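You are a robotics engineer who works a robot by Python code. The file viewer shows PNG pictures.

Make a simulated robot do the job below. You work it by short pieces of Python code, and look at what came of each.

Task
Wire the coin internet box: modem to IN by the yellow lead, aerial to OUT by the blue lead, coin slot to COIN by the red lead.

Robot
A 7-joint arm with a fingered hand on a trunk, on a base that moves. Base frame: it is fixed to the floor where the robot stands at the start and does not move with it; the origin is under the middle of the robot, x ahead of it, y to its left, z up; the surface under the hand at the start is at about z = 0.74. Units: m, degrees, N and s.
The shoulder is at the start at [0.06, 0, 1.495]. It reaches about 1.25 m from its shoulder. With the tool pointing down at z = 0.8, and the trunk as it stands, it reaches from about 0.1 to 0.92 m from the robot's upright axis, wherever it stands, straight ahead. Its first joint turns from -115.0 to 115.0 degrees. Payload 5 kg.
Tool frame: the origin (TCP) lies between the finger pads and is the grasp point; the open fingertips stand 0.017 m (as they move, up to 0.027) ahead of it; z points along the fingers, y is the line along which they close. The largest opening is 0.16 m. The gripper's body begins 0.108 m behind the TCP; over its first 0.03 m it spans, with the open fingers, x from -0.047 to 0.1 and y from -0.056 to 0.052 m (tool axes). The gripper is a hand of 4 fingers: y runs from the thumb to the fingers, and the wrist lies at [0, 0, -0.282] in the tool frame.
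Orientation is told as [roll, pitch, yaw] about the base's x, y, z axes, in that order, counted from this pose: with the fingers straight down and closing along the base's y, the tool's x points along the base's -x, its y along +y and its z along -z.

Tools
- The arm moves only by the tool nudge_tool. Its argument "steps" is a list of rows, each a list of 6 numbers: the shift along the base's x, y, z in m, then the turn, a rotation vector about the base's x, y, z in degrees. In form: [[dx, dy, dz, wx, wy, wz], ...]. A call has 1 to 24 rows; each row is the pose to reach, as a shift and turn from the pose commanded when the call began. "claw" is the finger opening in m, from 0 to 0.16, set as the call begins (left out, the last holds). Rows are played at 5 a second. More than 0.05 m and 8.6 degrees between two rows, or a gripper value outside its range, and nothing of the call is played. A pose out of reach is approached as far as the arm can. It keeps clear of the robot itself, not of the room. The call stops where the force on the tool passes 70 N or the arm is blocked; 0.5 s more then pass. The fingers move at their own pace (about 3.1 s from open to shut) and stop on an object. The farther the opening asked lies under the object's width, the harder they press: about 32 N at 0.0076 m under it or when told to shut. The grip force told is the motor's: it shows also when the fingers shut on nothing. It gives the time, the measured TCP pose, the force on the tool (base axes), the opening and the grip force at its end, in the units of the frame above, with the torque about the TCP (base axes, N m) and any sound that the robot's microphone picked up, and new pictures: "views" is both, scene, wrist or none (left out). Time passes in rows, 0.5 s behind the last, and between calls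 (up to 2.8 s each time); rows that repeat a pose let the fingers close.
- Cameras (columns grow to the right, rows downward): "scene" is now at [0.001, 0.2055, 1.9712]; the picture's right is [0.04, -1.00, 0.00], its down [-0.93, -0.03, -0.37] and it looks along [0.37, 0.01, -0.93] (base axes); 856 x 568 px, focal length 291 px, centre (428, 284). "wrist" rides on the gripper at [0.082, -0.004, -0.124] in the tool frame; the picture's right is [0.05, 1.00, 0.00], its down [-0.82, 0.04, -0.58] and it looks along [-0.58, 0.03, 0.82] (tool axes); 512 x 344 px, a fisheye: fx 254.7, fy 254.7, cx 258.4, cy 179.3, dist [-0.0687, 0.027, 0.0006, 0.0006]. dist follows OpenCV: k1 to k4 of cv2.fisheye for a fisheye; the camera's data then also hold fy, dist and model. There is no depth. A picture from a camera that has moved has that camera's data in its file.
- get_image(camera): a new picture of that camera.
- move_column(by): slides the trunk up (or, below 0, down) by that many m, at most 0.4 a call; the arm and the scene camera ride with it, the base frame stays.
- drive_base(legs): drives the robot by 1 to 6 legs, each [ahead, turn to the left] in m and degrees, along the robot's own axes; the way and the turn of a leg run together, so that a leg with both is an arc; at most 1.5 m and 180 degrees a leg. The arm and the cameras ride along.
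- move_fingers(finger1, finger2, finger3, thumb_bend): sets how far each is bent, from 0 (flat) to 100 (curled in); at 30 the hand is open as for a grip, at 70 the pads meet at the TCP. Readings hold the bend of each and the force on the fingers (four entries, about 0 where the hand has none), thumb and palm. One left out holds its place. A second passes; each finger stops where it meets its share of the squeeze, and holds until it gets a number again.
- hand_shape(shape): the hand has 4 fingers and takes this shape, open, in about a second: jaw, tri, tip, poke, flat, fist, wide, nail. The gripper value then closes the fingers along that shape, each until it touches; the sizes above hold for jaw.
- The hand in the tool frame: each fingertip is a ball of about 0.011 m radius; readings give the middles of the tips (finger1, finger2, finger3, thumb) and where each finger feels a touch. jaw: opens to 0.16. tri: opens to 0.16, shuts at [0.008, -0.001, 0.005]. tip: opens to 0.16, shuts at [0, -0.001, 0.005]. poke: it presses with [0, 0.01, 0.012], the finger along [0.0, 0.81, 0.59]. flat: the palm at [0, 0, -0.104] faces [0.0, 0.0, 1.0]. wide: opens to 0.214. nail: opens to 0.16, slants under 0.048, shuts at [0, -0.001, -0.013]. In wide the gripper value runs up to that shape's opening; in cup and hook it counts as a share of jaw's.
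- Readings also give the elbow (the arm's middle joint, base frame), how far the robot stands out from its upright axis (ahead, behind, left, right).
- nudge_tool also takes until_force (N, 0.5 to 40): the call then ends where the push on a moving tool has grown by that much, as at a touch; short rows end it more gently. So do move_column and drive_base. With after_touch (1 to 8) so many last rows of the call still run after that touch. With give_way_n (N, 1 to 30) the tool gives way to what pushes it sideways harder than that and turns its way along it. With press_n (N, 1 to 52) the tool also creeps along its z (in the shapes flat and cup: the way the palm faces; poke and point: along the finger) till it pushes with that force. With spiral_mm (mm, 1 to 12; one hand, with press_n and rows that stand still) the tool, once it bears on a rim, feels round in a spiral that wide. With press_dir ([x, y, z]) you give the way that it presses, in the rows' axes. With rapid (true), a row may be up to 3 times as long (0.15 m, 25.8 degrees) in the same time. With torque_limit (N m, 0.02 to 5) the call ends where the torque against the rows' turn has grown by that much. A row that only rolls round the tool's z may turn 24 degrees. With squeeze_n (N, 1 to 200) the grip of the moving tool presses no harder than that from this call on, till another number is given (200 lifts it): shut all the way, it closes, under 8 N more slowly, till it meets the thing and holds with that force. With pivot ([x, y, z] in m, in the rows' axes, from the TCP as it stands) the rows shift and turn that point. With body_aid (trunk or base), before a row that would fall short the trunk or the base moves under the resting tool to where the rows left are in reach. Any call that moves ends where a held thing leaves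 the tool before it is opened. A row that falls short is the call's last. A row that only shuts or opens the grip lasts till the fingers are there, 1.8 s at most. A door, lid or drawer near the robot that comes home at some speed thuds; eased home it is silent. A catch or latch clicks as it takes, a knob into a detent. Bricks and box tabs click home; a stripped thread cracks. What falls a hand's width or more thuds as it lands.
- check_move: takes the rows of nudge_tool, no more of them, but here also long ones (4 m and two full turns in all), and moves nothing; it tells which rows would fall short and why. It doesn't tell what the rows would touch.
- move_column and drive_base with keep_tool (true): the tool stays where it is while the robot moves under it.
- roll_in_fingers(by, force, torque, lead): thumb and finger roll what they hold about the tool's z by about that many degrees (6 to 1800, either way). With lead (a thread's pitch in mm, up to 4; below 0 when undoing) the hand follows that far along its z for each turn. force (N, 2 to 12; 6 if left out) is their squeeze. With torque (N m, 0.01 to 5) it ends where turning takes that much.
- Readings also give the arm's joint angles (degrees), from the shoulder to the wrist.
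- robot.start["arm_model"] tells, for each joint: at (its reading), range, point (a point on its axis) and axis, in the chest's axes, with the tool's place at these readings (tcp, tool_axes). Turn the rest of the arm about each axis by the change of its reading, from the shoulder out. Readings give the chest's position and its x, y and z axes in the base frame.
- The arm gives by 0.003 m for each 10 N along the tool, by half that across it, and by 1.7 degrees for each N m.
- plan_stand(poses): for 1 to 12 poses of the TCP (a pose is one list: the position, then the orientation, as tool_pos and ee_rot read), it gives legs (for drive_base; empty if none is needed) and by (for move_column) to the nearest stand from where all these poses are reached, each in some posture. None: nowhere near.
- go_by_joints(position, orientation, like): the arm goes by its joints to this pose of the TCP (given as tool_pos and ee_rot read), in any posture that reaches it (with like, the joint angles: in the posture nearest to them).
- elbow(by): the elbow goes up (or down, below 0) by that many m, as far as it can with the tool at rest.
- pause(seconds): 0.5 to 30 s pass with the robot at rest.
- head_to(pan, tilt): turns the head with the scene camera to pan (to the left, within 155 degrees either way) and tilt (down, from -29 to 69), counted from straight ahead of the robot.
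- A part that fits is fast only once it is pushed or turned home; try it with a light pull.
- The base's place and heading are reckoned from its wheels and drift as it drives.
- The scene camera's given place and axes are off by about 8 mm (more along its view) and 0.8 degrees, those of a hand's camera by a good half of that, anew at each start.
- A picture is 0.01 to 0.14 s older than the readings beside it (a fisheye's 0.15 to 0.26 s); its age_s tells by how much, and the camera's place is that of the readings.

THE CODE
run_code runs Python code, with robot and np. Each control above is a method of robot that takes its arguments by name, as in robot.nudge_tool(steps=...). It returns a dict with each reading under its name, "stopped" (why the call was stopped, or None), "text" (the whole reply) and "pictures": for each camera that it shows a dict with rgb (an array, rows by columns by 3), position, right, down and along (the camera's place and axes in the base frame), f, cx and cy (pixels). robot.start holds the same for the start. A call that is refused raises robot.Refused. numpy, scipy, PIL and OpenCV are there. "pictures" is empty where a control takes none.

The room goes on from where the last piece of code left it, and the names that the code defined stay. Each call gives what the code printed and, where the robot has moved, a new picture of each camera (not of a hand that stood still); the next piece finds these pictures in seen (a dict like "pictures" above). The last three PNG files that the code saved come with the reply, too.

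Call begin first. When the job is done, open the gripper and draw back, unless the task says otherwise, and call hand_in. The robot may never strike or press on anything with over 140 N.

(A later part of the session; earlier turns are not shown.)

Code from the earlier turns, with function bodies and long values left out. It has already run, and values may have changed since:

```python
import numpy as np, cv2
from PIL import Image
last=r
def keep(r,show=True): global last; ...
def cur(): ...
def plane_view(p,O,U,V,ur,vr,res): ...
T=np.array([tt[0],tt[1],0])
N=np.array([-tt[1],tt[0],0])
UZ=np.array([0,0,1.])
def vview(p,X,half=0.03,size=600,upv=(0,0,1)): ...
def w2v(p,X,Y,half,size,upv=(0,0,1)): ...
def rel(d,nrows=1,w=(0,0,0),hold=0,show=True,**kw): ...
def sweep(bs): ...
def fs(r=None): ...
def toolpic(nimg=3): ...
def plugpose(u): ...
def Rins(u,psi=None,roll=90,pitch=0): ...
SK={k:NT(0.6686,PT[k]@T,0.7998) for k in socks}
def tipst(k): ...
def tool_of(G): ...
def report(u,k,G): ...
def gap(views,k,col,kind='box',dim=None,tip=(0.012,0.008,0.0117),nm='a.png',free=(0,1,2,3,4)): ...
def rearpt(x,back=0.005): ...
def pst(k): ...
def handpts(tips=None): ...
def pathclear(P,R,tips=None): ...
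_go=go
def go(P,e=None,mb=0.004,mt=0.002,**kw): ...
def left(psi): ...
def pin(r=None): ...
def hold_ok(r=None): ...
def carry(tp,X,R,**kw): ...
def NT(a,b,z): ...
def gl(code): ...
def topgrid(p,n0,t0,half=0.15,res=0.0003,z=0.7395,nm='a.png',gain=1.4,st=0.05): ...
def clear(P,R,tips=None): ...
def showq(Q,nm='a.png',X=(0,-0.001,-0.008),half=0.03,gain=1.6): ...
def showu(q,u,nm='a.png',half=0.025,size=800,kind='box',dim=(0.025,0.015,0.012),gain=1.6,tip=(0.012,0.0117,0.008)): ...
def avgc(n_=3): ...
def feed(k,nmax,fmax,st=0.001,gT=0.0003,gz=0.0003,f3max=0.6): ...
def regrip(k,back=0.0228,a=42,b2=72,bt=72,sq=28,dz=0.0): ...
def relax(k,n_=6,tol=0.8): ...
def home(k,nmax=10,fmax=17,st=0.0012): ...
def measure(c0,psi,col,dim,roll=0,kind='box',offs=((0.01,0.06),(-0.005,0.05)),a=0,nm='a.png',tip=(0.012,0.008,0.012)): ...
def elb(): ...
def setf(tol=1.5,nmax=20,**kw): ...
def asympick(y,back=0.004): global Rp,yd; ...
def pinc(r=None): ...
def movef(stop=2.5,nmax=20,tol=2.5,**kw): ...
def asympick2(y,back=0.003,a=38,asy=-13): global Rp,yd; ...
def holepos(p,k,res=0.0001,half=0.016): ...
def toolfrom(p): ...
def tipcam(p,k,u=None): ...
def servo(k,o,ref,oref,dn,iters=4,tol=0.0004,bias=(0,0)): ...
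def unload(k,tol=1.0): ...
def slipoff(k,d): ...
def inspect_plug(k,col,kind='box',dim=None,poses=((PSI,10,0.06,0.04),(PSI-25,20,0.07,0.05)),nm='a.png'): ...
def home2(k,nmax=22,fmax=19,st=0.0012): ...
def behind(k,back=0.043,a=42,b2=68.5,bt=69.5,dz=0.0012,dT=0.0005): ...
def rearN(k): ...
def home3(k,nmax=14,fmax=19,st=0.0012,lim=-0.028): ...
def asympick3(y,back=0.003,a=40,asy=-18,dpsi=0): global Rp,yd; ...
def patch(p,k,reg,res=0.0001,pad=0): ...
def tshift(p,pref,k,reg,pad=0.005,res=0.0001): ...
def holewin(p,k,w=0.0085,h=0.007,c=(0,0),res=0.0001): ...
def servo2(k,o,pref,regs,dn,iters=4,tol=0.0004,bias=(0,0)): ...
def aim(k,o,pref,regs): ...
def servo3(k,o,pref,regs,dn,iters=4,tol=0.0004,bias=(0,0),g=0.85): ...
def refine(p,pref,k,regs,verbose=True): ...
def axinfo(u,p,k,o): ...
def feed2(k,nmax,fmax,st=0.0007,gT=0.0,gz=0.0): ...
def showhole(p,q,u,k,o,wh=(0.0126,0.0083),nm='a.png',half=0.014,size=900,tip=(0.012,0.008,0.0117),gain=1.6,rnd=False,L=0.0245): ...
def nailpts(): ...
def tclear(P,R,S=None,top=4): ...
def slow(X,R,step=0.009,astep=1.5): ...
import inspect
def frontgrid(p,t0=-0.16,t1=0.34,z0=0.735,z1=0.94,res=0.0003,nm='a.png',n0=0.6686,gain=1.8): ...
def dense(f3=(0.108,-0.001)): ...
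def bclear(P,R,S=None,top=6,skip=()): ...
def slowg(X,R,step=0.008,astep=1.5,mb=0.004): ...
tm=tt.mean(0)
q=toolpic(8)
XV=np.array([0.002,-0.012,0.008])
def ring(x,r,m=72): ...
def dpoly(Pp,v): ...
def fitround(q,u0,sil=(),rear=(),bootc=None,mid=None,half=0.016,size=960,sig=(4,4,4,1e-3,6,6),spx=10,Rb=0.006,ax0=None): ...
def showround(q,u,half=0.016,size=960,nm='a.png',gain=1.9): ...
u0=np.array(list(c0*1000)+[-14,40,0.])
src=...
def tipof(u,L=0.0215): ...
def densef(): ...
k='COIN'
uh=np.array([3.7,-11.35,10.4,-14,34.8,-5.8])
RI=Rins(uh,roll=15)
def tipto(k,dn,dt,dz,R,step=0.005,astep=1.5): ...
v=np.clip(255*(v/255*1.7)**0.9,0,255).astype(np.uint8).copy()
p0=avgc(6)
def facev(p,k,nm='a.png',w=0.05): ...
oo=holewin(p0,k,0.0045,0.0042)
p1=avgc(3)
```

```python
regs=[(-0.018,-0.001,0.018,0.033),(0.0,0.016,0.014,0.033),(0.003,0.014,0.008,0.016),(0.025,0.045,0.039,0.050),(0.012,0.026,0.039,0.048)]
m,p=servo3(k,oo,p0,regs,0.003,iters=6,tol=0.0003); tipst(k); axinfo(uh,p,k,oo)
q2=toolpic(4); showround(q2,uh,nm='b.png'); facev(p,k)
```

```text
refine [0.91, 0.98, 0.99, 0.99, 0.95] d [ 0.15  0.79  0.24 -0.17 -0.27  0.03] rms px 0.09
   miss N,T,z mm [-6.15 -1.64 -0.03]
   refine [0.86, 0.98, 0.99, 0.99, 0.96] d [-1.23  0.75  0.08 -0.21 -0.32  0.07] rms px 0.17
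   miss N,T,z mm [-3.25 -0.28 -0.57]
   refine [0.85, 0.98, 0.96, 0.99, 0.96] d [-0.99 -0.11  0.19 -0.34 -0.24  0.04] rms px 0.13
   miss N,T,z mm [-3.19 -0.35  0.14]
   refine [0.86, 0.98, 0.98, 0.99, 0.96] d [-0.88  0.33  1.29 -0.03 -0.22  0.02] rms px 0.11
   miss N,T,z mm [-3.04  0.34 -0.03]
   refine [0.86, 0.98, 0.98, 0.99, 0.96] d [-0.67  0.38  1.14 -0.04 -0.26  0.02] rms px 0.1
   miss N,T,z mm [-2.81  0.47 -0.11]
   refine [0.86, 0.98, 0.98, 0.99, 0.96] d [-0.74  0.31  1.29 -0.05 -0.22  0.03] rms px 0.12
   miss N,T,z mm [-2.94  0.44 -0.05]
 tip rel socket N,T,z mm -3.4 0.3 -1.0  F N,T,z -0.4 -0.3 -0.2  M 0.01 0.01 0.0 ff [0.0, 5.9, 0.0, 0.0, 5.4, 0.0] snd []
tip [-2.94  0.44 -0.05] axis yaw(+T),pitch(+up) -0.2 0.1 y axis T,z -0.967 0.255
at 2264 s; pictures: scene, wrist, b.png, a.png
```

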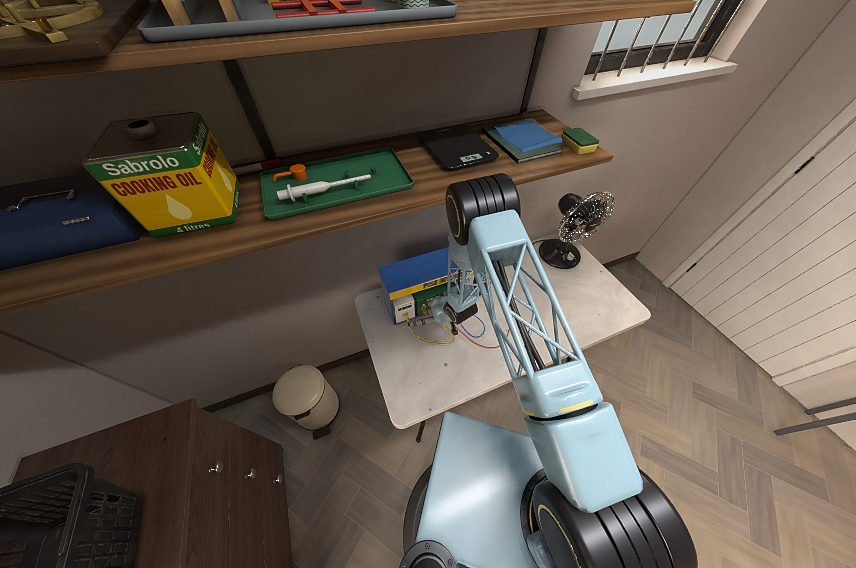

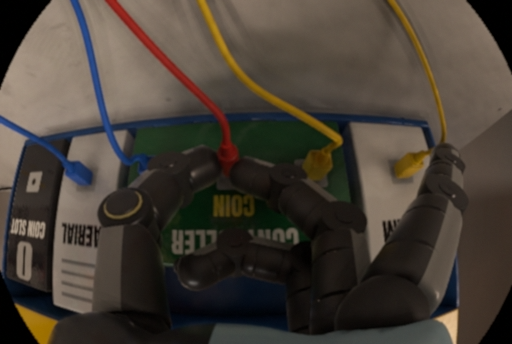

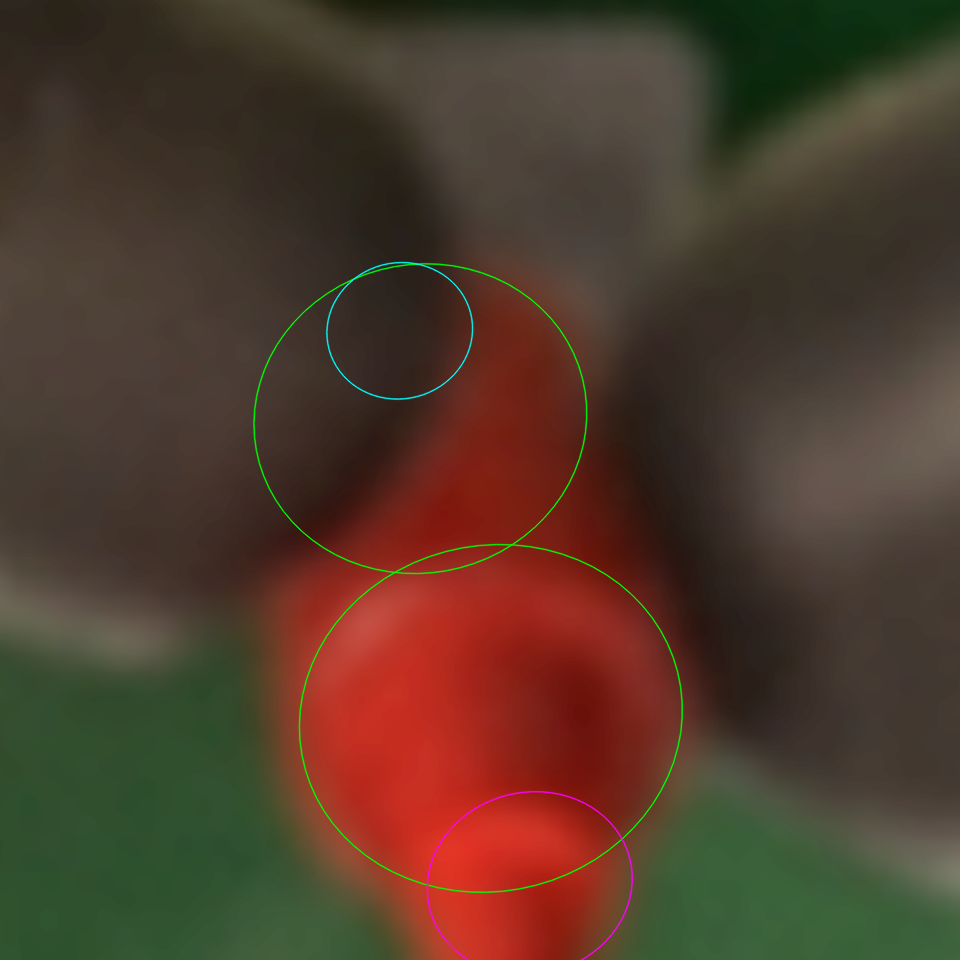

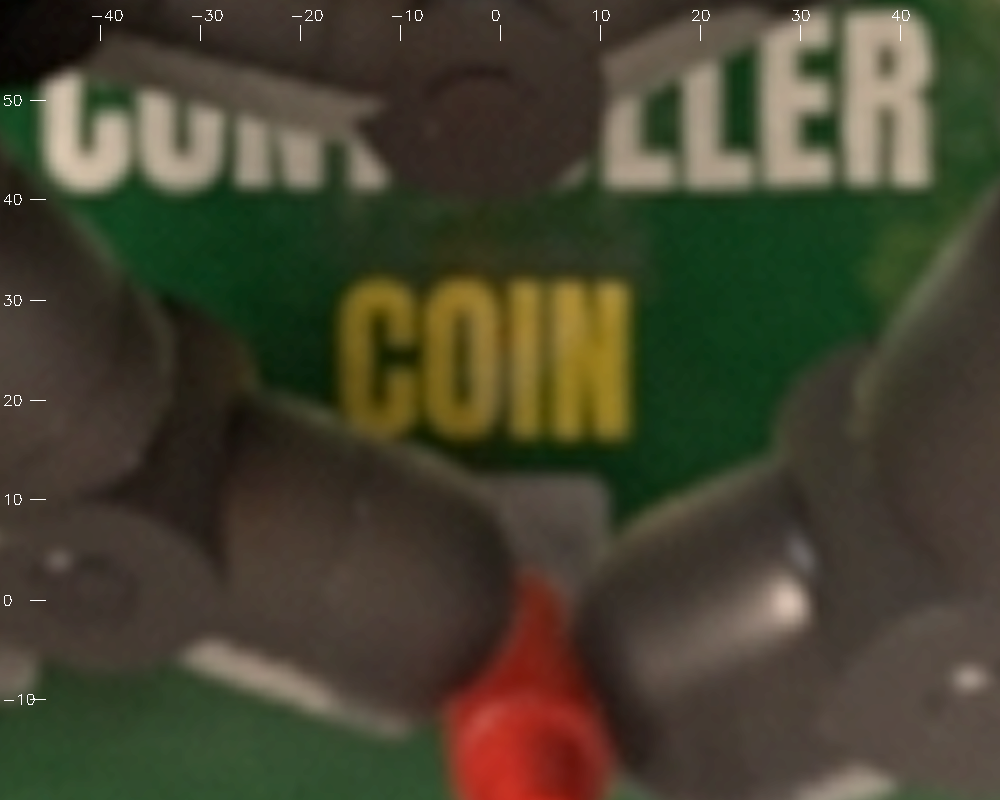

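```python
def feedv(k,o,pref,regs,nmax,fmax,st=0.0007,bias=(0,0),g=0.7,lim=0.007):
    for i in range(nmax):
        keep(robot.pause(seconds=0.6),False); F=np.array(last['mean force']); p=refine(avgc(2),pref,k,regs,verbose=False); m=tipcam(p,k)-[0,*o]
        print('miss',(m*1000).round(2),'F N,T,z',round(F@N,1),round(F@T,1),round(F[2],1),'ff',last['finger forces'],last['fingertips'][1],last['fingertips'][3],[l for l in last['text'].split('\n') if 'heard' in l])
        if -F@N>fmax or not hold_ok() or last['finger forces'][2]>0.6 or m[0]>lim or i==nmax-1: break
        e=np.clip(m[1:]-bias,-0.0007,0.0007)*g
        r=rel(N*st-T*e[0]-UZ*e[1],1,hold=2,show=False)
        if 'heard' in r['text']: print('HEARD',[l for l in r['text'].split('\n') if 'heard' in l])
    return m,p,F
m,p,F=feedv(k,oo,p0,regs,12,1.8)
q2=toolpic(4); showround(q2,uh,nm='b.png')
```

```text
miss [-3.02  0.35 -0.03] F N,T,z -0.3 0.2 0.2 ff [0.1, 5.9, 0.1, 0.1, 5.4, 0.0] [0.0001, 0.0002, -0.0018] [0.0, -0.0277, 0.0058] []
miss [-2.95 -0.66  0.29] F N,T,z 0.2 0.2 -0.2 ff [0.1, 6.0, 0.0, 0.0, 5.4, 0.0] [0.0001, 0.0002, -0.0018] [0.0, -0.0277, 0.0058] []
miss [-1.65 -0.37  0.01] F N,T,z -0.0 0.2 -0.1 ff [0.1, 5.9, 0.0, 0.0, 5.4, 0.0] [0.0001, 0.0002, -0.0018] [0.0, -0.0277, 0.0058] []
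miss [-1.78  0.17  0.56] F N,T,z 0.1 -0.0 0.2 ff [0.0, 5.8, 0.0, 0.0, 5.3, 0.1] [0.0001, 0.0002, -0.0018] [0.0, -0.0277, 0.0058] []
miss [-0.65  0.12 -0.57] F N,T,z 0.0 -0.2 0.2 ff [0.1, 5.9, 0.1, 0.1, 5.4, 0.0] [0.0001, 0.0002, -0.0018] [0.0, -0.0277, 0.0058] []
miss [-1.7  -0.29 -0.03] F N,T,z -0.1 0.2 -0.1 ff [0.0, 5.9, 0.1, 0.1, 5.4, 0.1] [0.0001, 0.0002, -0.0018] [0.0, -0.0277, 0.0058] []
miss [-0.51 -0.04 -0.24] F N,T,z 0.1 -0.0 0.2 ff [0.0, 5.9, 0.0, 0.0, 5.4, 0.0] [0.0001, 0.0002, -0.0018] [0.0, -0.0277, 0.0058] []
miss [-0.9  -0.25  0.3 ] F N,T,z 0.1 -0.3 -0.0 ff [0.0, 5.8, 0.0, 0.0, 5.4, 0.1] [0.0001, 0.0002, -0.0018] [0.0, -0.0277, 0.0058] []
miss [ 0.12 -0.13 -0.02] F N,T,z -0.2 -0.6 -0.4 ff [0.1, 6.2, 0.0, 0.0, 5.2, 0.0] [0.0001, 0.0002, -0.0018] [0.0, -0.0277, 0.0058] []
miss [ 0.06 -0.18  0.09] F N,T,z -0.3 -0.9 0.1 ff [0.0, 6.2, 0.0, 0.0, 5.2, 0.0] [0.0001, 0.0002, -0.0018] [0.0, -0.0277, 0.0058] []
miss [ 0.85  0.16 -0.25] F N,T,z -0.8 -0.6 -0.6 ff [0.0, 6.2, 0.0, 0.0, 5.2, 0.0] [0.0001, 0.0002, -0.0018] [0.0, -0.0277, 0.0058] []
miss [1.02 0.17 0.67] F N,T,z -2.0 -0.4 -0.5 ff [0.1, 6.3, 0.0, 0.0, 5.1, 0.1] [0.0001, 0.0002, -0.0018] [0.0, -0.0277, 0.0058] []
at 2280 s; pictures: scene, wrist, b.png
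```

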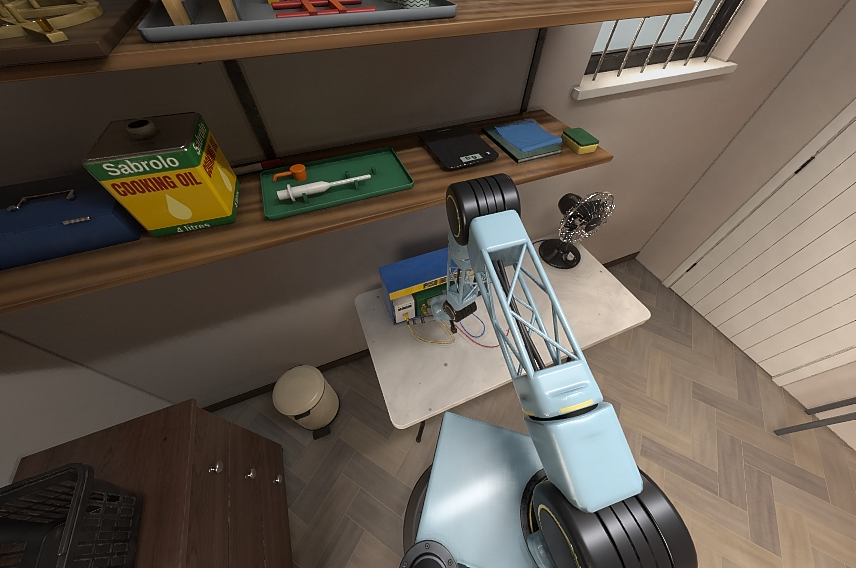

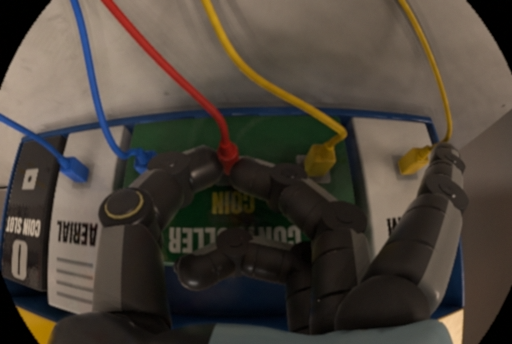

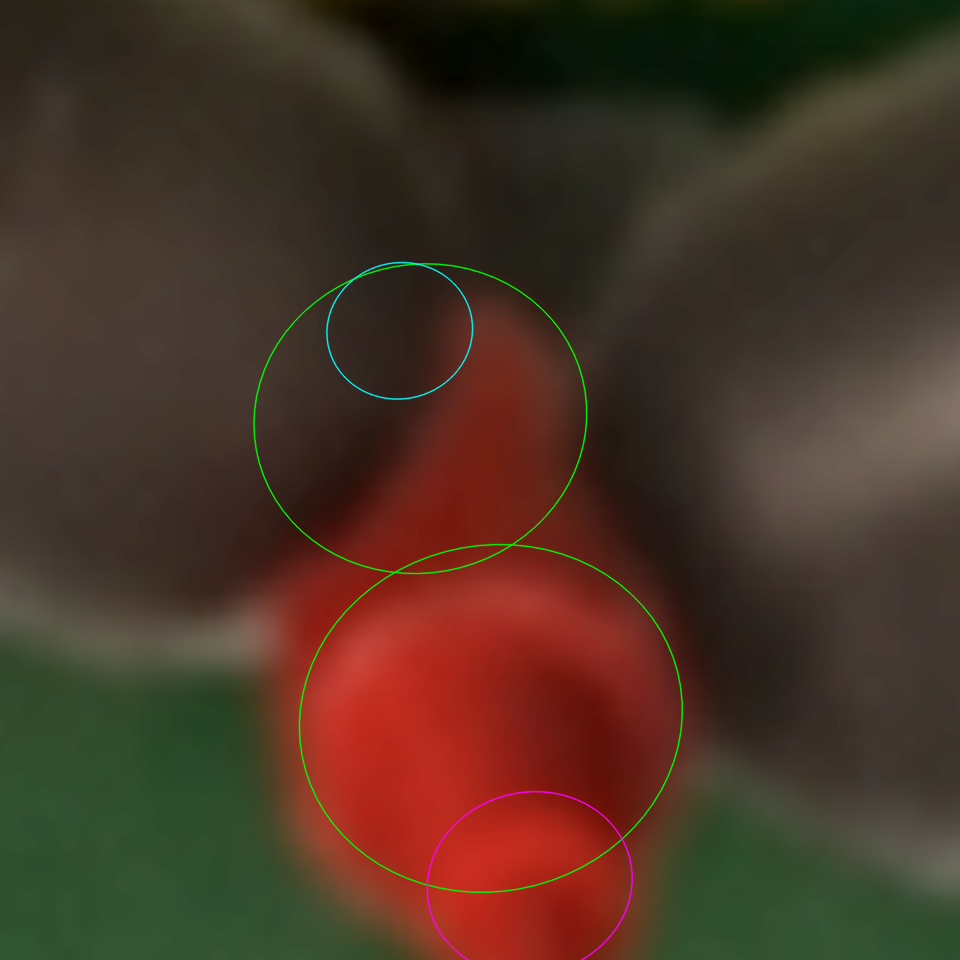

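```python
def feedf(k,o,pref,regs,nmax,fmax,st=0.0006,g=0.0004,lim=0.007,dead=0.35):
    for i in range(nmax):
        keep(robot.pause(seconds=0.6),False); F=np.array(last['mean force'])
        try: p=refine(avgc(2),pref,k,regs,verbose=False); m=tipcam(p,k)-[0,*o]
        except RuntimeError: p=None; P,R=cur(); X=P+R@tipof(uh)-SK[k]; m=np.array([X@N,X@T,X[2]]); print('(no marks)')
        print('miss',(m*1000).round(2),'F N,T,z',round(F@N,1),round(F@T,1),round(F[2],1),'ff',last['finger forces'],last['fingertips'][1],last['fingertips'][3],[l for l in last['text'].split('\n') if 'heard' in l])
        if -F@N>fmax or not hold_ok() or last['finger forces'][2]>0.6 or m[0]>lim or i==nmax-1: break
        s=np.array([F@T,F[2]]); e=np.clip(s*g,-0.0005,0.0005)*(np.abs(s)>dead)
        r=rel(N*st+T*e[0]+UZ*e[1],1,hold=2,show=False)
        if 'heard' in r['text']: print('HEARD',[l for l in r['text'].split('\n') if 'heard' in l])
    return m,p,F
m,p,F=feedf(k,oo,p0,regs,8,3.3)
q2=toolpic(4); showround(q2,uh,nm='b.png',gain=2.6); print(last['touch'])
```

```text
miss [0.84 0.18 0.73] F N,T,z -2.0 -0.6 -0.2 ff [0.0, 6.3, 0.1, 0.0, 5.1, 0.0] [0.0001, 0.0002, -0.0018] [0.0, -0.0277, 0.0058] []
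miss [ 2.02 -0.16  0.52] F N,T,z -2.7 0.0 -0.1 ff [0.1, 5.9, 0.0, 0.0, 5.2, 0.0] [0.0001, 0.0002, -0.0018] [0.0, -0.0277, 0.0058] []
miss [2.35 0.15 0.46] F N,T,z -3.0 -0.3 -0.2 ff [0.0, 6.2, 0.0, 0.1, 5.3, 0.0] [0.0001, 0.0002, -0.0018] [0.0, -0.0277, 0.0058] []
miss [ 2.6  -0.15  0.3 ] F N,T,z -3.3 0.0 -0.1 ff [0.0, 6.0, 0.0, 0.0, 5.5, 0.0] [0.0001, 0.0002, -0.0018] [0.0, -0.0277, 0.0058] []
miss [ 2.61 -0.16  0.3 ] F N,T,z -3.6 0.1 -0.1 ff [0.1, 5.9, 0.0, 0.1, 5.5, 0.1] [0.0001, 0.0002, -0.0018] [0.0, -0.0277, 0.0058] []
[None, [0.0029, -0.0047, 0.0082], None, [0.0021, -0.0169, 0.0085]]
at 2285 s; pictures: scene, wrist, b.png
```

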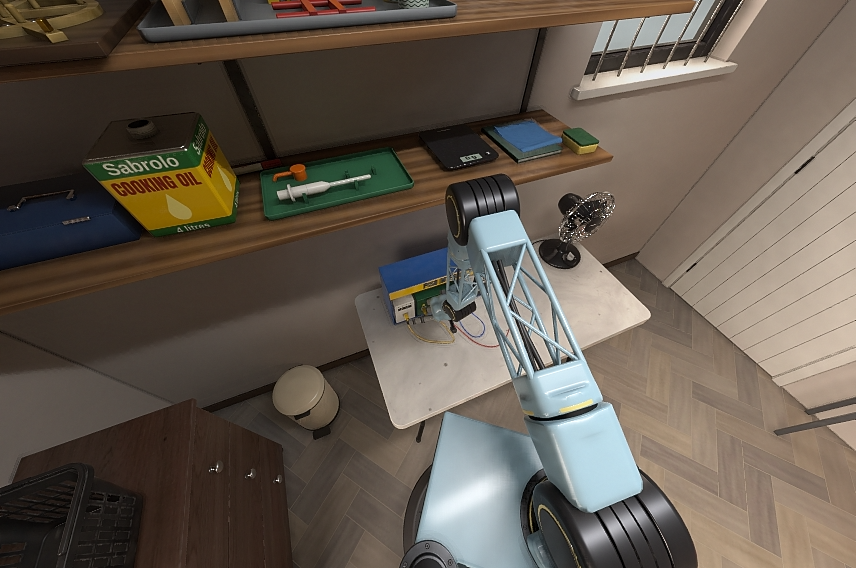

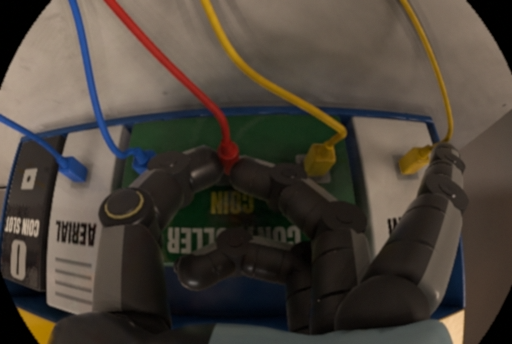

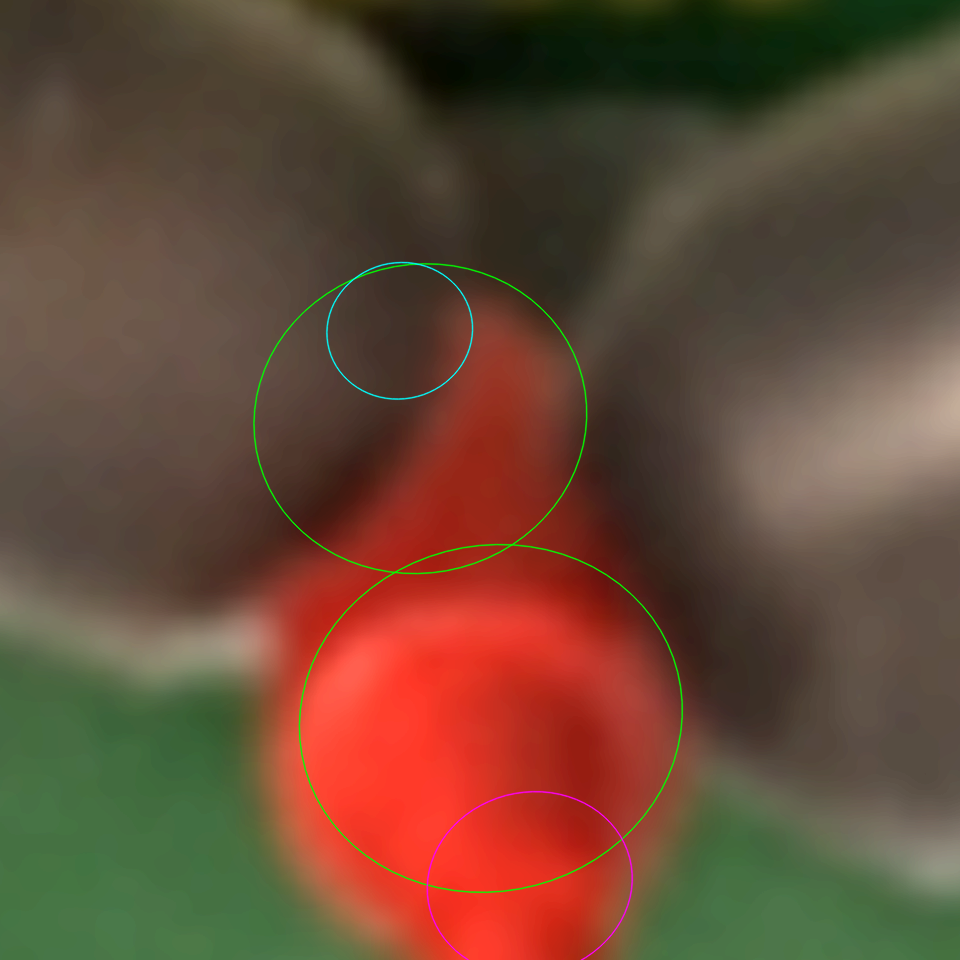

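```python
def st8(tag=''):
    keep(robot.pause(seconds=1.0),False); F=np.array(last['mean force']); p=refine(avgc(2),p0,k,regs,verbose=False); m=tipcam(p,k)-[0,*oo]
    print(tag,'miss',(m*1000).round(2),'F N,T,z',round(F@N,2),round(F@T,2),round(F[2],2),'ff',last['finger forces'],last['fingertips'][1],last['fingertips'][3]); return m,F
for i in range(6):
    rel(-N*0.0005,1,hold=1,show=False); m,F=st8('back')
    if -F@N<0.6: break
Q=[toolpic(3)]
for d,nm in ((-T,'-T'),(T,'+T'),(T,'+T'),(-T,'-T')):
    rel(d*0.0009,1,hold=1,show=False); st8(nm)
q2=toolpic(4); showround(q2,uh,nm='b.png',gain=2.6)
```

```text
back miss [ 2.93 -0.15  0.31] F N,T,z -3.33 0.07 0.1 ff [0.0, 5.9, 0.0, 0.0, 5.5, 0.0] [0.0001, 0.0002, -0.0018] [0.0, -0.0277, 0.0058]
back miss [2.95 0.1  0.37] F N,T,z -3.03 0.2 -0.09 ff [0.0, 6.1, 0.0, 0.0, 5.4, 0.0] [0.0001, 0.0002, -0.0018] [0.0, -0.0277, 0.0058]
back miss [3.17 0.22 0.18] F N,T,z -1.33 0.54 -0.05 ff [0.1, 5.5, 0.1, 0.0, 5.3, 0.0] [0.0001, 0.0002, -0.0018] [0.0, -0.0277, 0.0058]
back miss [ 2.65 -0.12  0.52] F N,T,z -0.26 0.39 -0.59 ff [0.1, 4.9, 0.0, 0.1, 5.0, 0.0] [0.0005, 0.0001, -0.0015] [-0.0007, -0.026, 0.0055]
-T miss [ 2.58 -0.31  0.68] F N,T,z -0.68 0.73 -0.41 ff [0.1, 4.9, 0.1, 0.0, 5.0, 0.0] [0.0005, 0.0001, -0.0015] [-0.0007, -0.026, 0.0055]
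+T miss [ 2.57 -0.31  0.68] F N,T,z -0.92 0.67 -0.34 ff [0.0, 4.9, 0.1, 0.0, 5.0, 0.1] [0.0005, 0.0001, -0.0015] [-0.0007, -0.026, 0.0055]
+T miss [2.61 0.74 0.23] F N,T,z -0.19 -0.64 -0.11 ff [0.1, 5.5, 0.0, 0.0, 4.7, 0.0] [0.0005, 0.0001, -0.0015] [-0.0007, -0.026, 0.0055]
-T miss [2.68 0.84 0.4 ] F N,T,z -0.92 -0.33 0.02 ff [0.0, 5.3, 0.0, 0.0, 5.0, 0.1] [0.0005, 0.0001, -0.0015] [-0.0007, -0.026, 0.0055]
at 2298 s; pictures: scene, wrist, b.png
```

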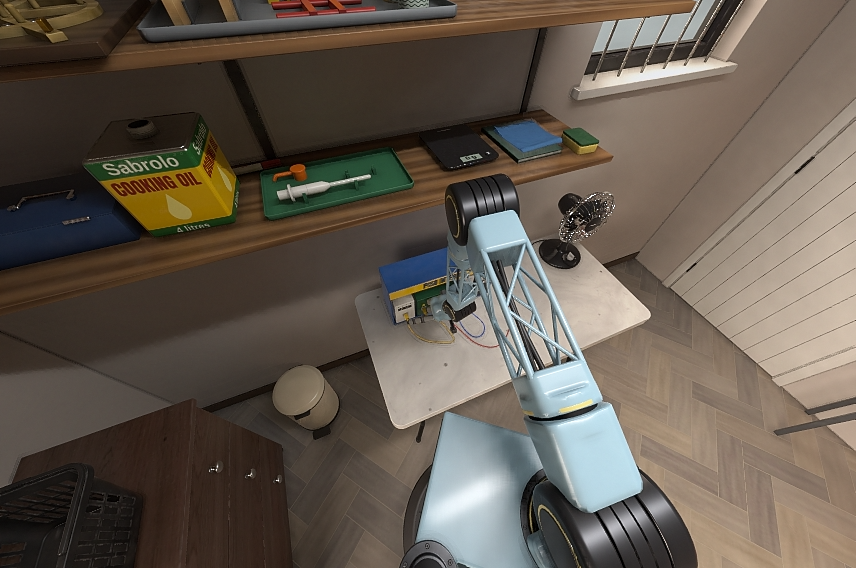

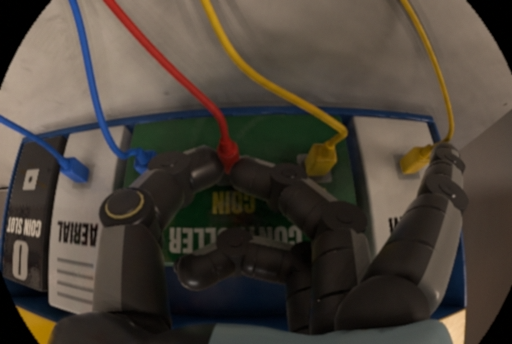

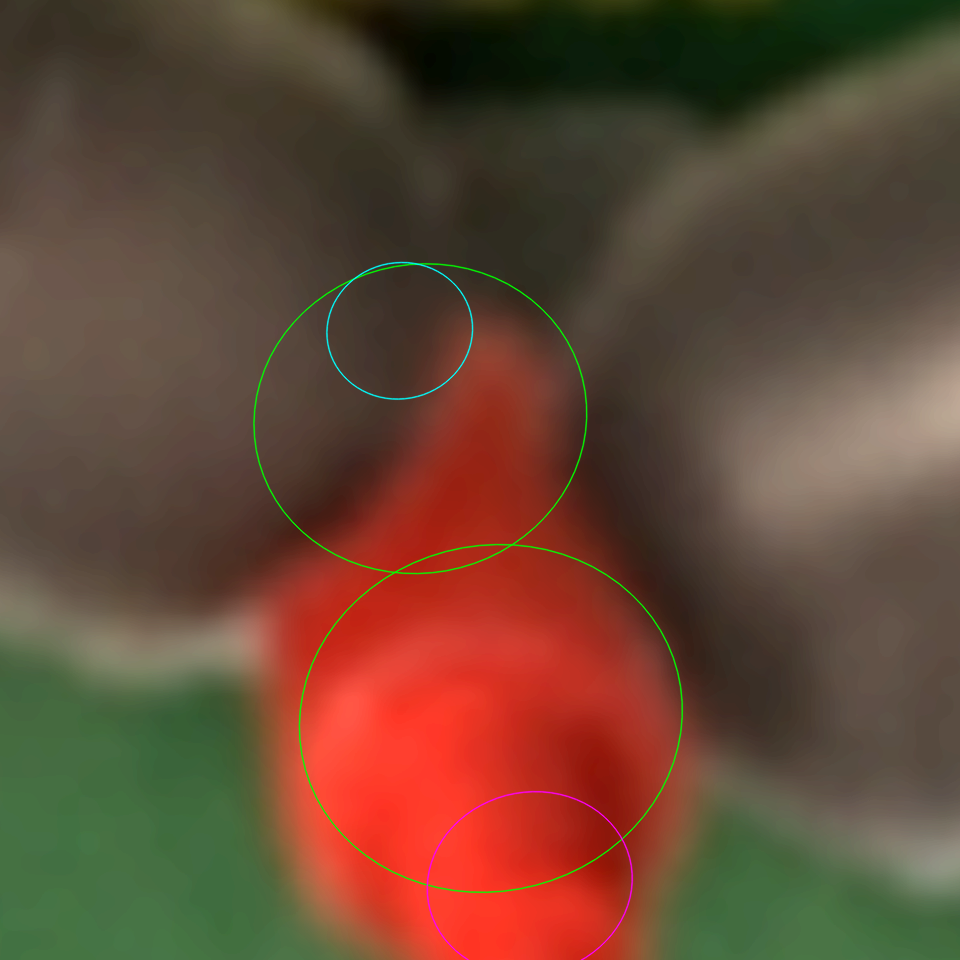

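```python
tt=[]
for i in range(8):
    r=robot.pause(seconds=0.5); tt.append([r['touch'][1],r['touch'][3]])
keep(r,False); fs(); tm2=np.array(tt).mean(0); print(tm2,np.linalg.norm(tm2[0]-tm2[1]))
q3=toolpic(10); XV=np.array([0.005,-0.012,0.010])
im=vview(q3,XV,0.016,960,(-1,0,0)).astype(float)
a=np.clip(255*(im/255*2.4)**0.9,0,255).astype(np.uint8)
g2=np.clip((im[...,1]-5)/45*255,0,255).astype(np.uint8)
Image.fromarray(np.hstack([a,np.dstack([g2]*3)])).save('a.png')
p=refine(avgc(4),p0,k,regs); facev(p,k,'b.png')
```

```text
bend [0.0, 75.0, 100.0, 37.0] ff [0.0, 5.3, 0.1, 0.0, 4.9, 0.0] f2 [ 0.0005  0.0001 -0.0015] th [-0.0007 -0.026   0.0055] dist 0.027 ang -15.0 touch [None, [0.0048, -0.0054, 0.0091], None, [0.0021, -0.0168, 0.0092]] gf 4.9 F [-0.2, -0.1, -0.5]
[[ 0.0039 -0.0051  0.0091]
 [ 0.0029 -0.017   0.0088]] 0.011898798521279367
   refine [0.72, 0.93, 0.5, 0.99, 0.95] d [-2.83 -1.15  1.46 -0.51 -0.27  0.1 ] rms px 0.1
at 2302 s; pictures: scene, wrist, a.png, b.png
```

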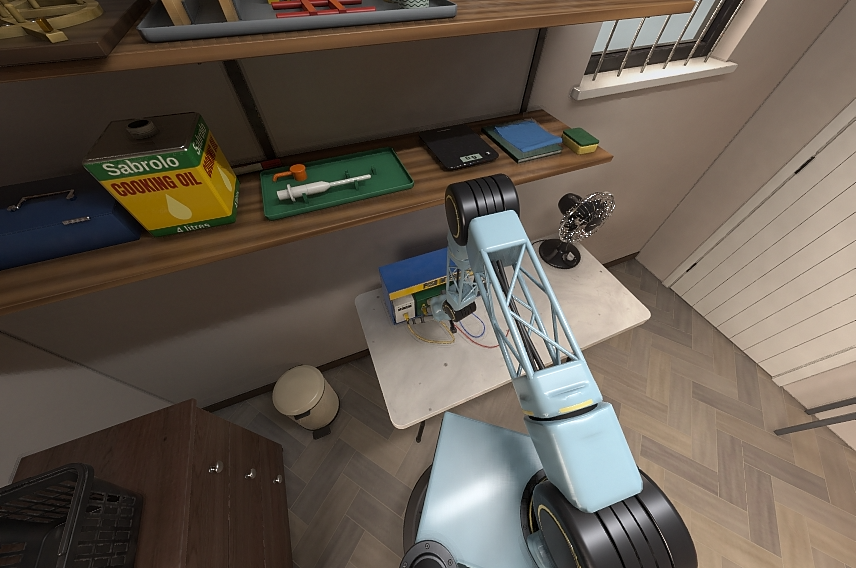

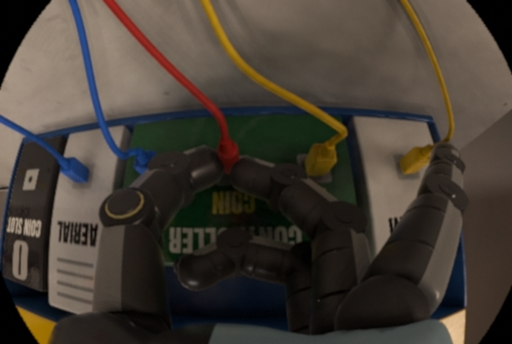

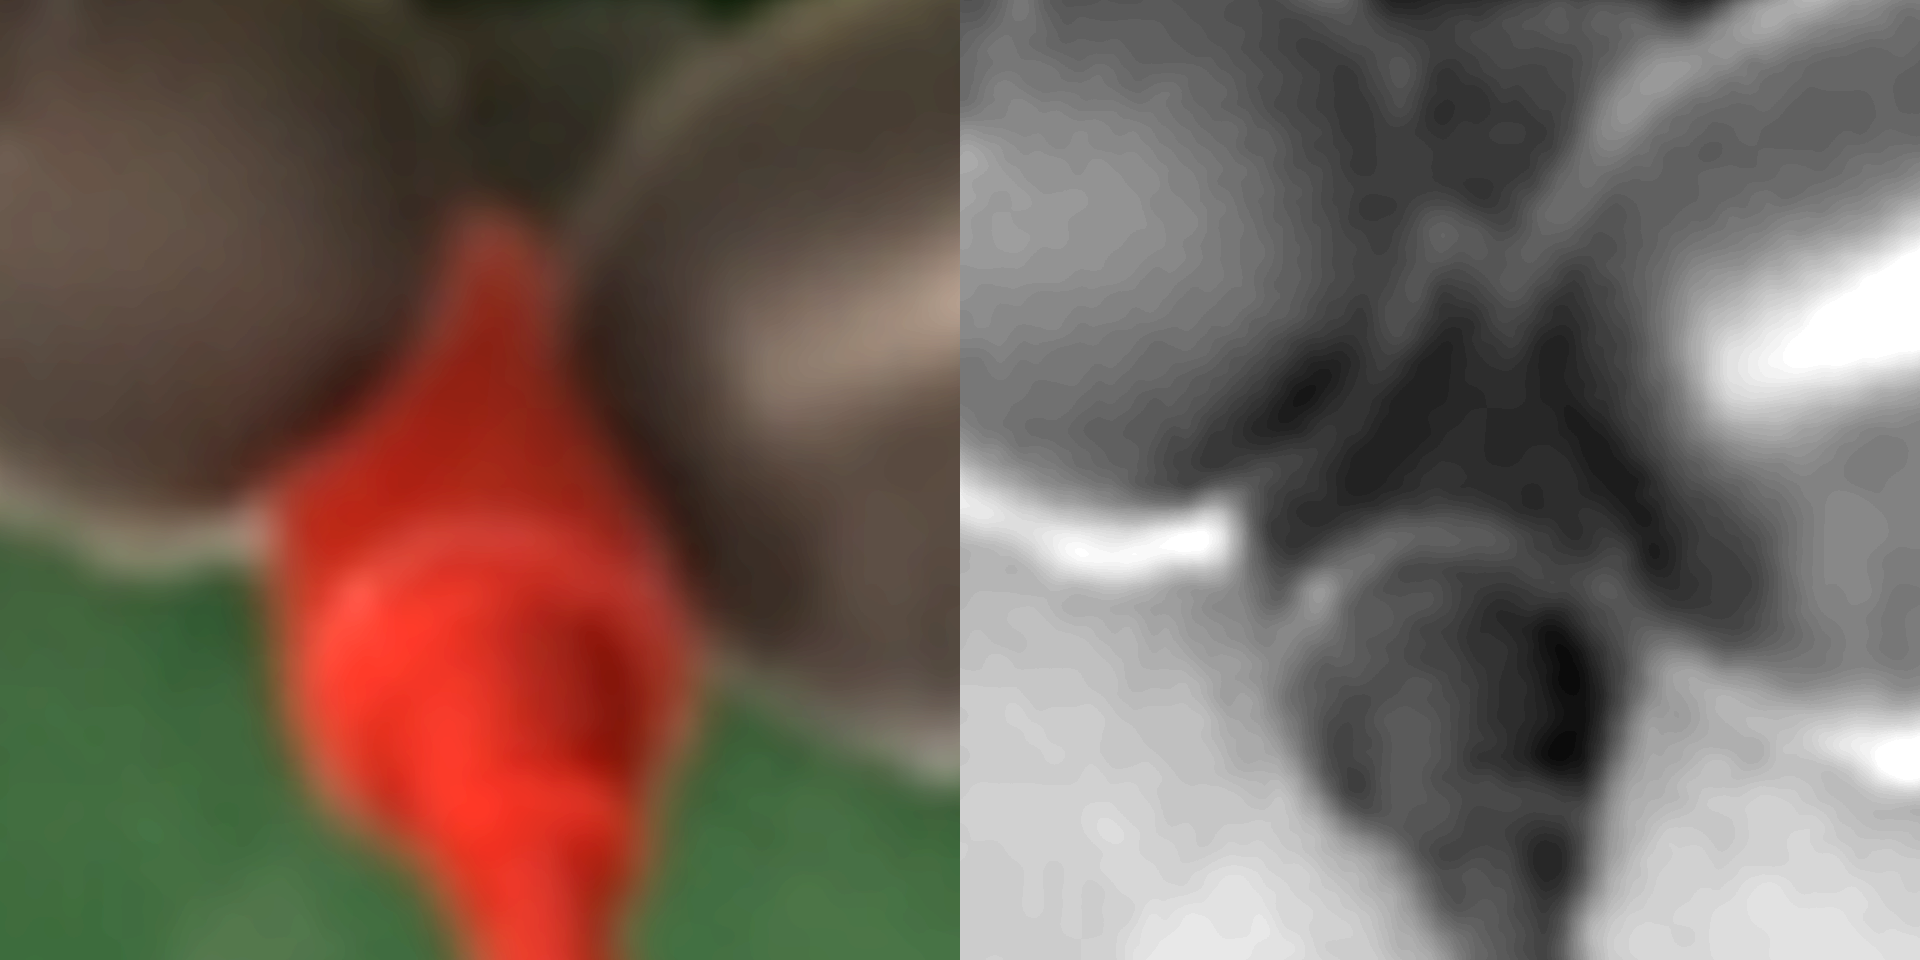

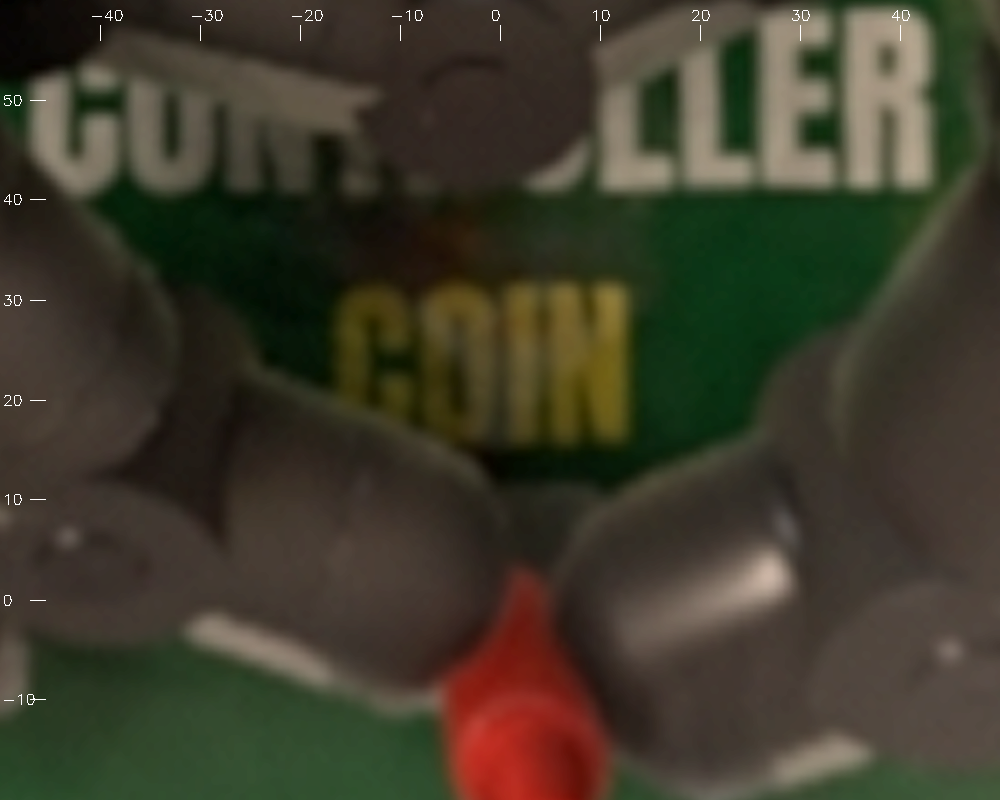

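```python
def st9(tag='',sec=1.2):
    keep(robot.pause(seconds=sec),False); F=np.array(last['mean force']); P,R=cur(); X=P+R@tipof(uh)-SK[k]
    ff=np.mean([last['finger forces']]+[robot.pause(seconds=0.5)['finger forces'] for i in range(1)],0)
    print(tag,'tip(read)',np.round([X@N*1000,X@T*1000,X[2]*1000],1),'F N,T,z',round(F@N,2),round(F@T,2),round(F[2],2),'f2,th',ff[1].round(2),ff[4].round(2),'diff',round(ff[1]-ff[4],2),last['fingertips'][1],last['fingertips'][3]); return F
st9('now')
rel(-N*0.0008,1,hold=1,show=False); st9('back')
for d,nm in ((T,'+T'),(T,'+T'),(-T,'-T'),(-T,'-T'),(-T,'-T'),(-T,'-T')):
    rel(d*0.0008,1,hold=1,show=False); F=st9(nm)
    if abs(F@T)>2.2: break
q2=toolpic(4); showround(q2,uh,nm='b.png',gain=2.6)
```

```text
now tip(read) [ 5.4 -0.2  0.6] F N,T,z -0.96 -0.08 0.14 f2,th 5.2 5.0 diff 0.2 [0.0005, 0.0001, -0.0015] [-0.0007, -0.026, 0.0055]
back tip(read) [ 4.8  1.  -0. ] F N,T,z 0.64 0.58 -0.21 f2,th 4.6 5.0 diff -0.4 [0.0005, 0.0001, -0.0015] [-0.0007, -0.026, 0.0055]
+T tip(read) [ 4.8  1.  -0. ] F N,T,z 0.28 0.46 -0.19 f2,th 4.7 5.05 diff -0.35 [0.0005, 0.0001, -0.0015] [-0.0007, -0.026, 0.0055]
+T tip(read) [3.9 0.7 1.7] F N,T,z -0.61 -0.01 -0.21 f2,th 5.3 4.8 diff 0.5 [0.0005, 0.0001, -0.0015] [-0.0007, -0.026, 0.0055]
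-T tip(read) [3.9 0.7 1.7] F N,T,z -0.65 -0.2 -0.17 f2,th 5.3 4.75 diff 0.55 [0.0005, 0.0001, -0.0015] [-0.0007, -0.026, 0.0055]
-T tip(read) [ 4.3  0.  -0.7] F N,T,z -1.16 0.93 -0.15 f2,th 4.6 5.4 diff -0.8 [0.0005, 0.0001, -0.0015] [-0.0007, -0.026, 0.0055]
-T tip(read) [ 4.1 -0.4 -0.3] F N,T,z -0.19 1.27 0.01 f2,th 4.15 5.45 diff -1.3 [0.0005, 0.0001, -0.0015] [-0.0007, -0.026, 0.0055]
-T tip(read) [ 4.1 -0.4 -0.3] F N,T,z -0.48 1.39 0.04 f2,th 4.3 5.4 diff -1.1 [0.0005, 0.0001, -0.0015] [-0.0007, -0.026, 0.0055]
at 2319 s; pictures: scene, wrist, b.png
```

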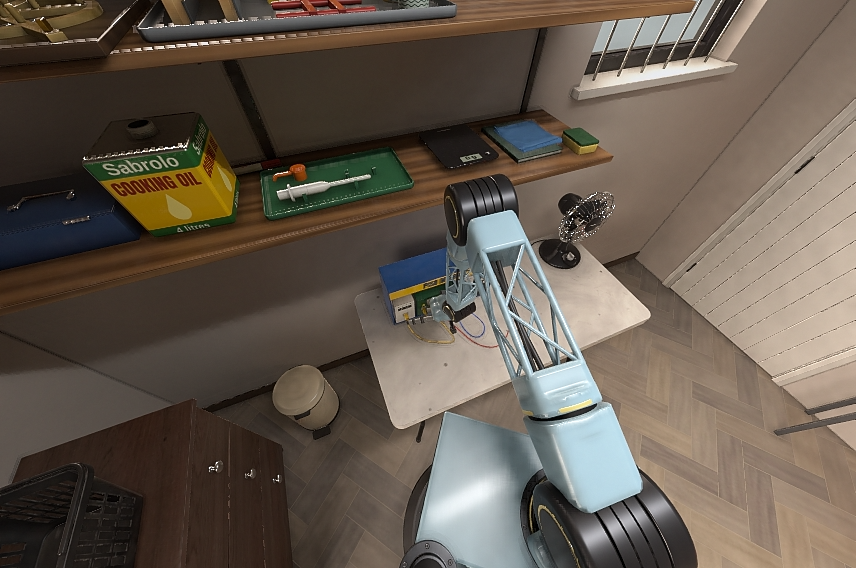

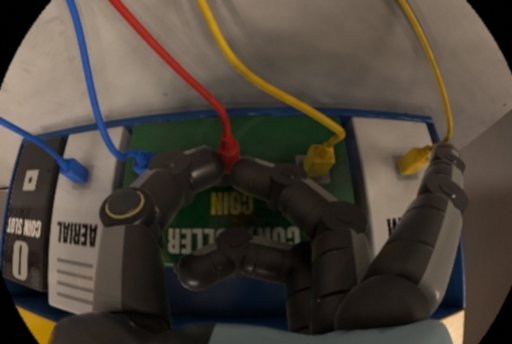

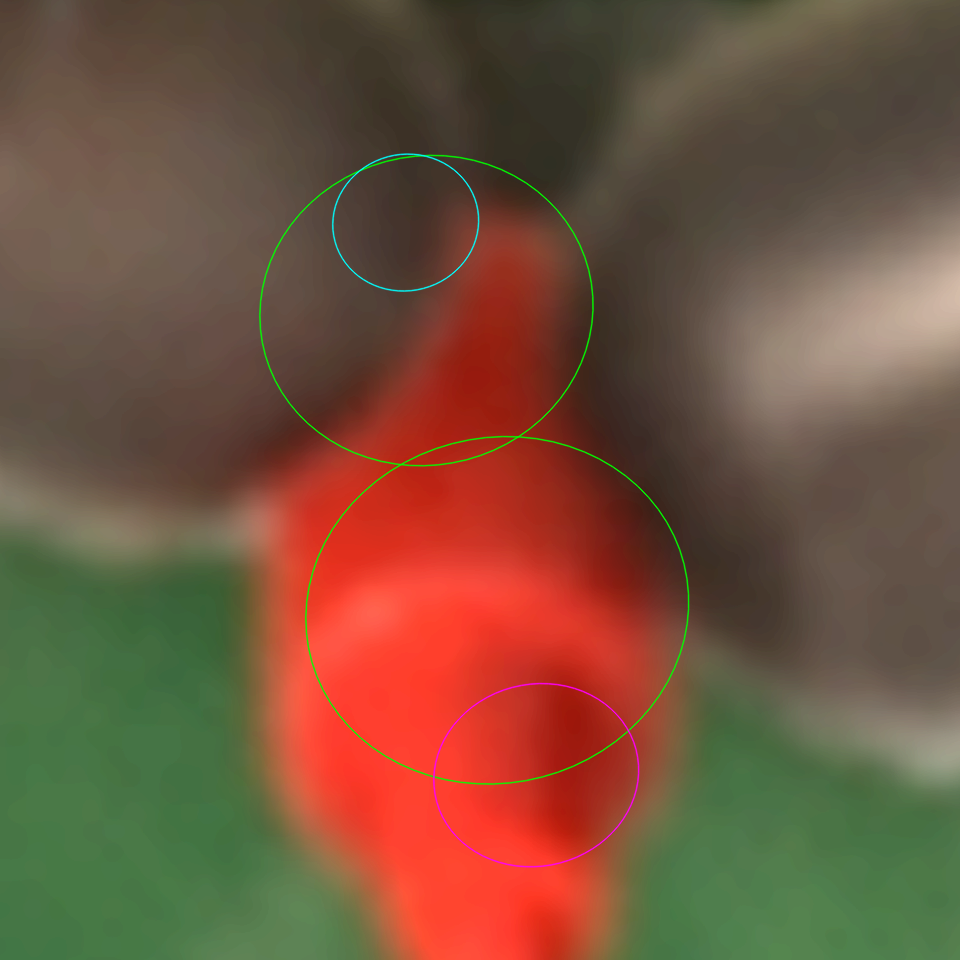

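```python
rel(T*0.0018+UZ*0.0008,2,hold=2,show=False); F=st9('centre')
for i in range(3):
    if abs(F@T)<0.35: break
    rel(T*np.clip(0.0008*(F@T),-0.001,0.001),1,hold=2,show=False); F=st9('centre')
Q=[toolpic(4)]
for i in range(3):
    rel(-N*0.0005,1,hold=2,show=False); F=st9('pull')
    if F@N>1.3: break
Q.append(toolpic(4)); showq(Q,X=XV,half=0.018,gain=2.4)
```

```text
centre tip(read) [4.3 0.6 0.5] F N,T,z -0.27 0.08 -0.25 f2,th 4.95 4.85 diff 0.1 [0.0005, 0.0001, -0.0015] [-0.0007, -0.026, 0.0055]
pull tip(read) [4.3 0.6 0.5] F N,T,z -0.37 0.13 -0.22 f2,th 4.9 4.9 diff 0.0 [0.0005, 0.0001, -0.0015] [-0.0007, -0.026, 0.0055]
pull tip(read) [ 3.1  0.5 -0.2] F N,T,z 0.09 -0.32 0.09 f2,th 5.25 4.75 diff 0.5 [0.0005, 0.0001, -0.0015] [-0.0007, -0.026, 0.0055]
pull tip(read) [ 3.2  0.6 -0.2] F N,T,z 0.14 -0.3 -0.18 f2,th 5.25 4.7 diff 0.55 [0.0005, 0.0001, -0.0015] [-0.0007, -0.026, 0.0055]
at 2329 s; pictures: scene, wrist, a.png
```

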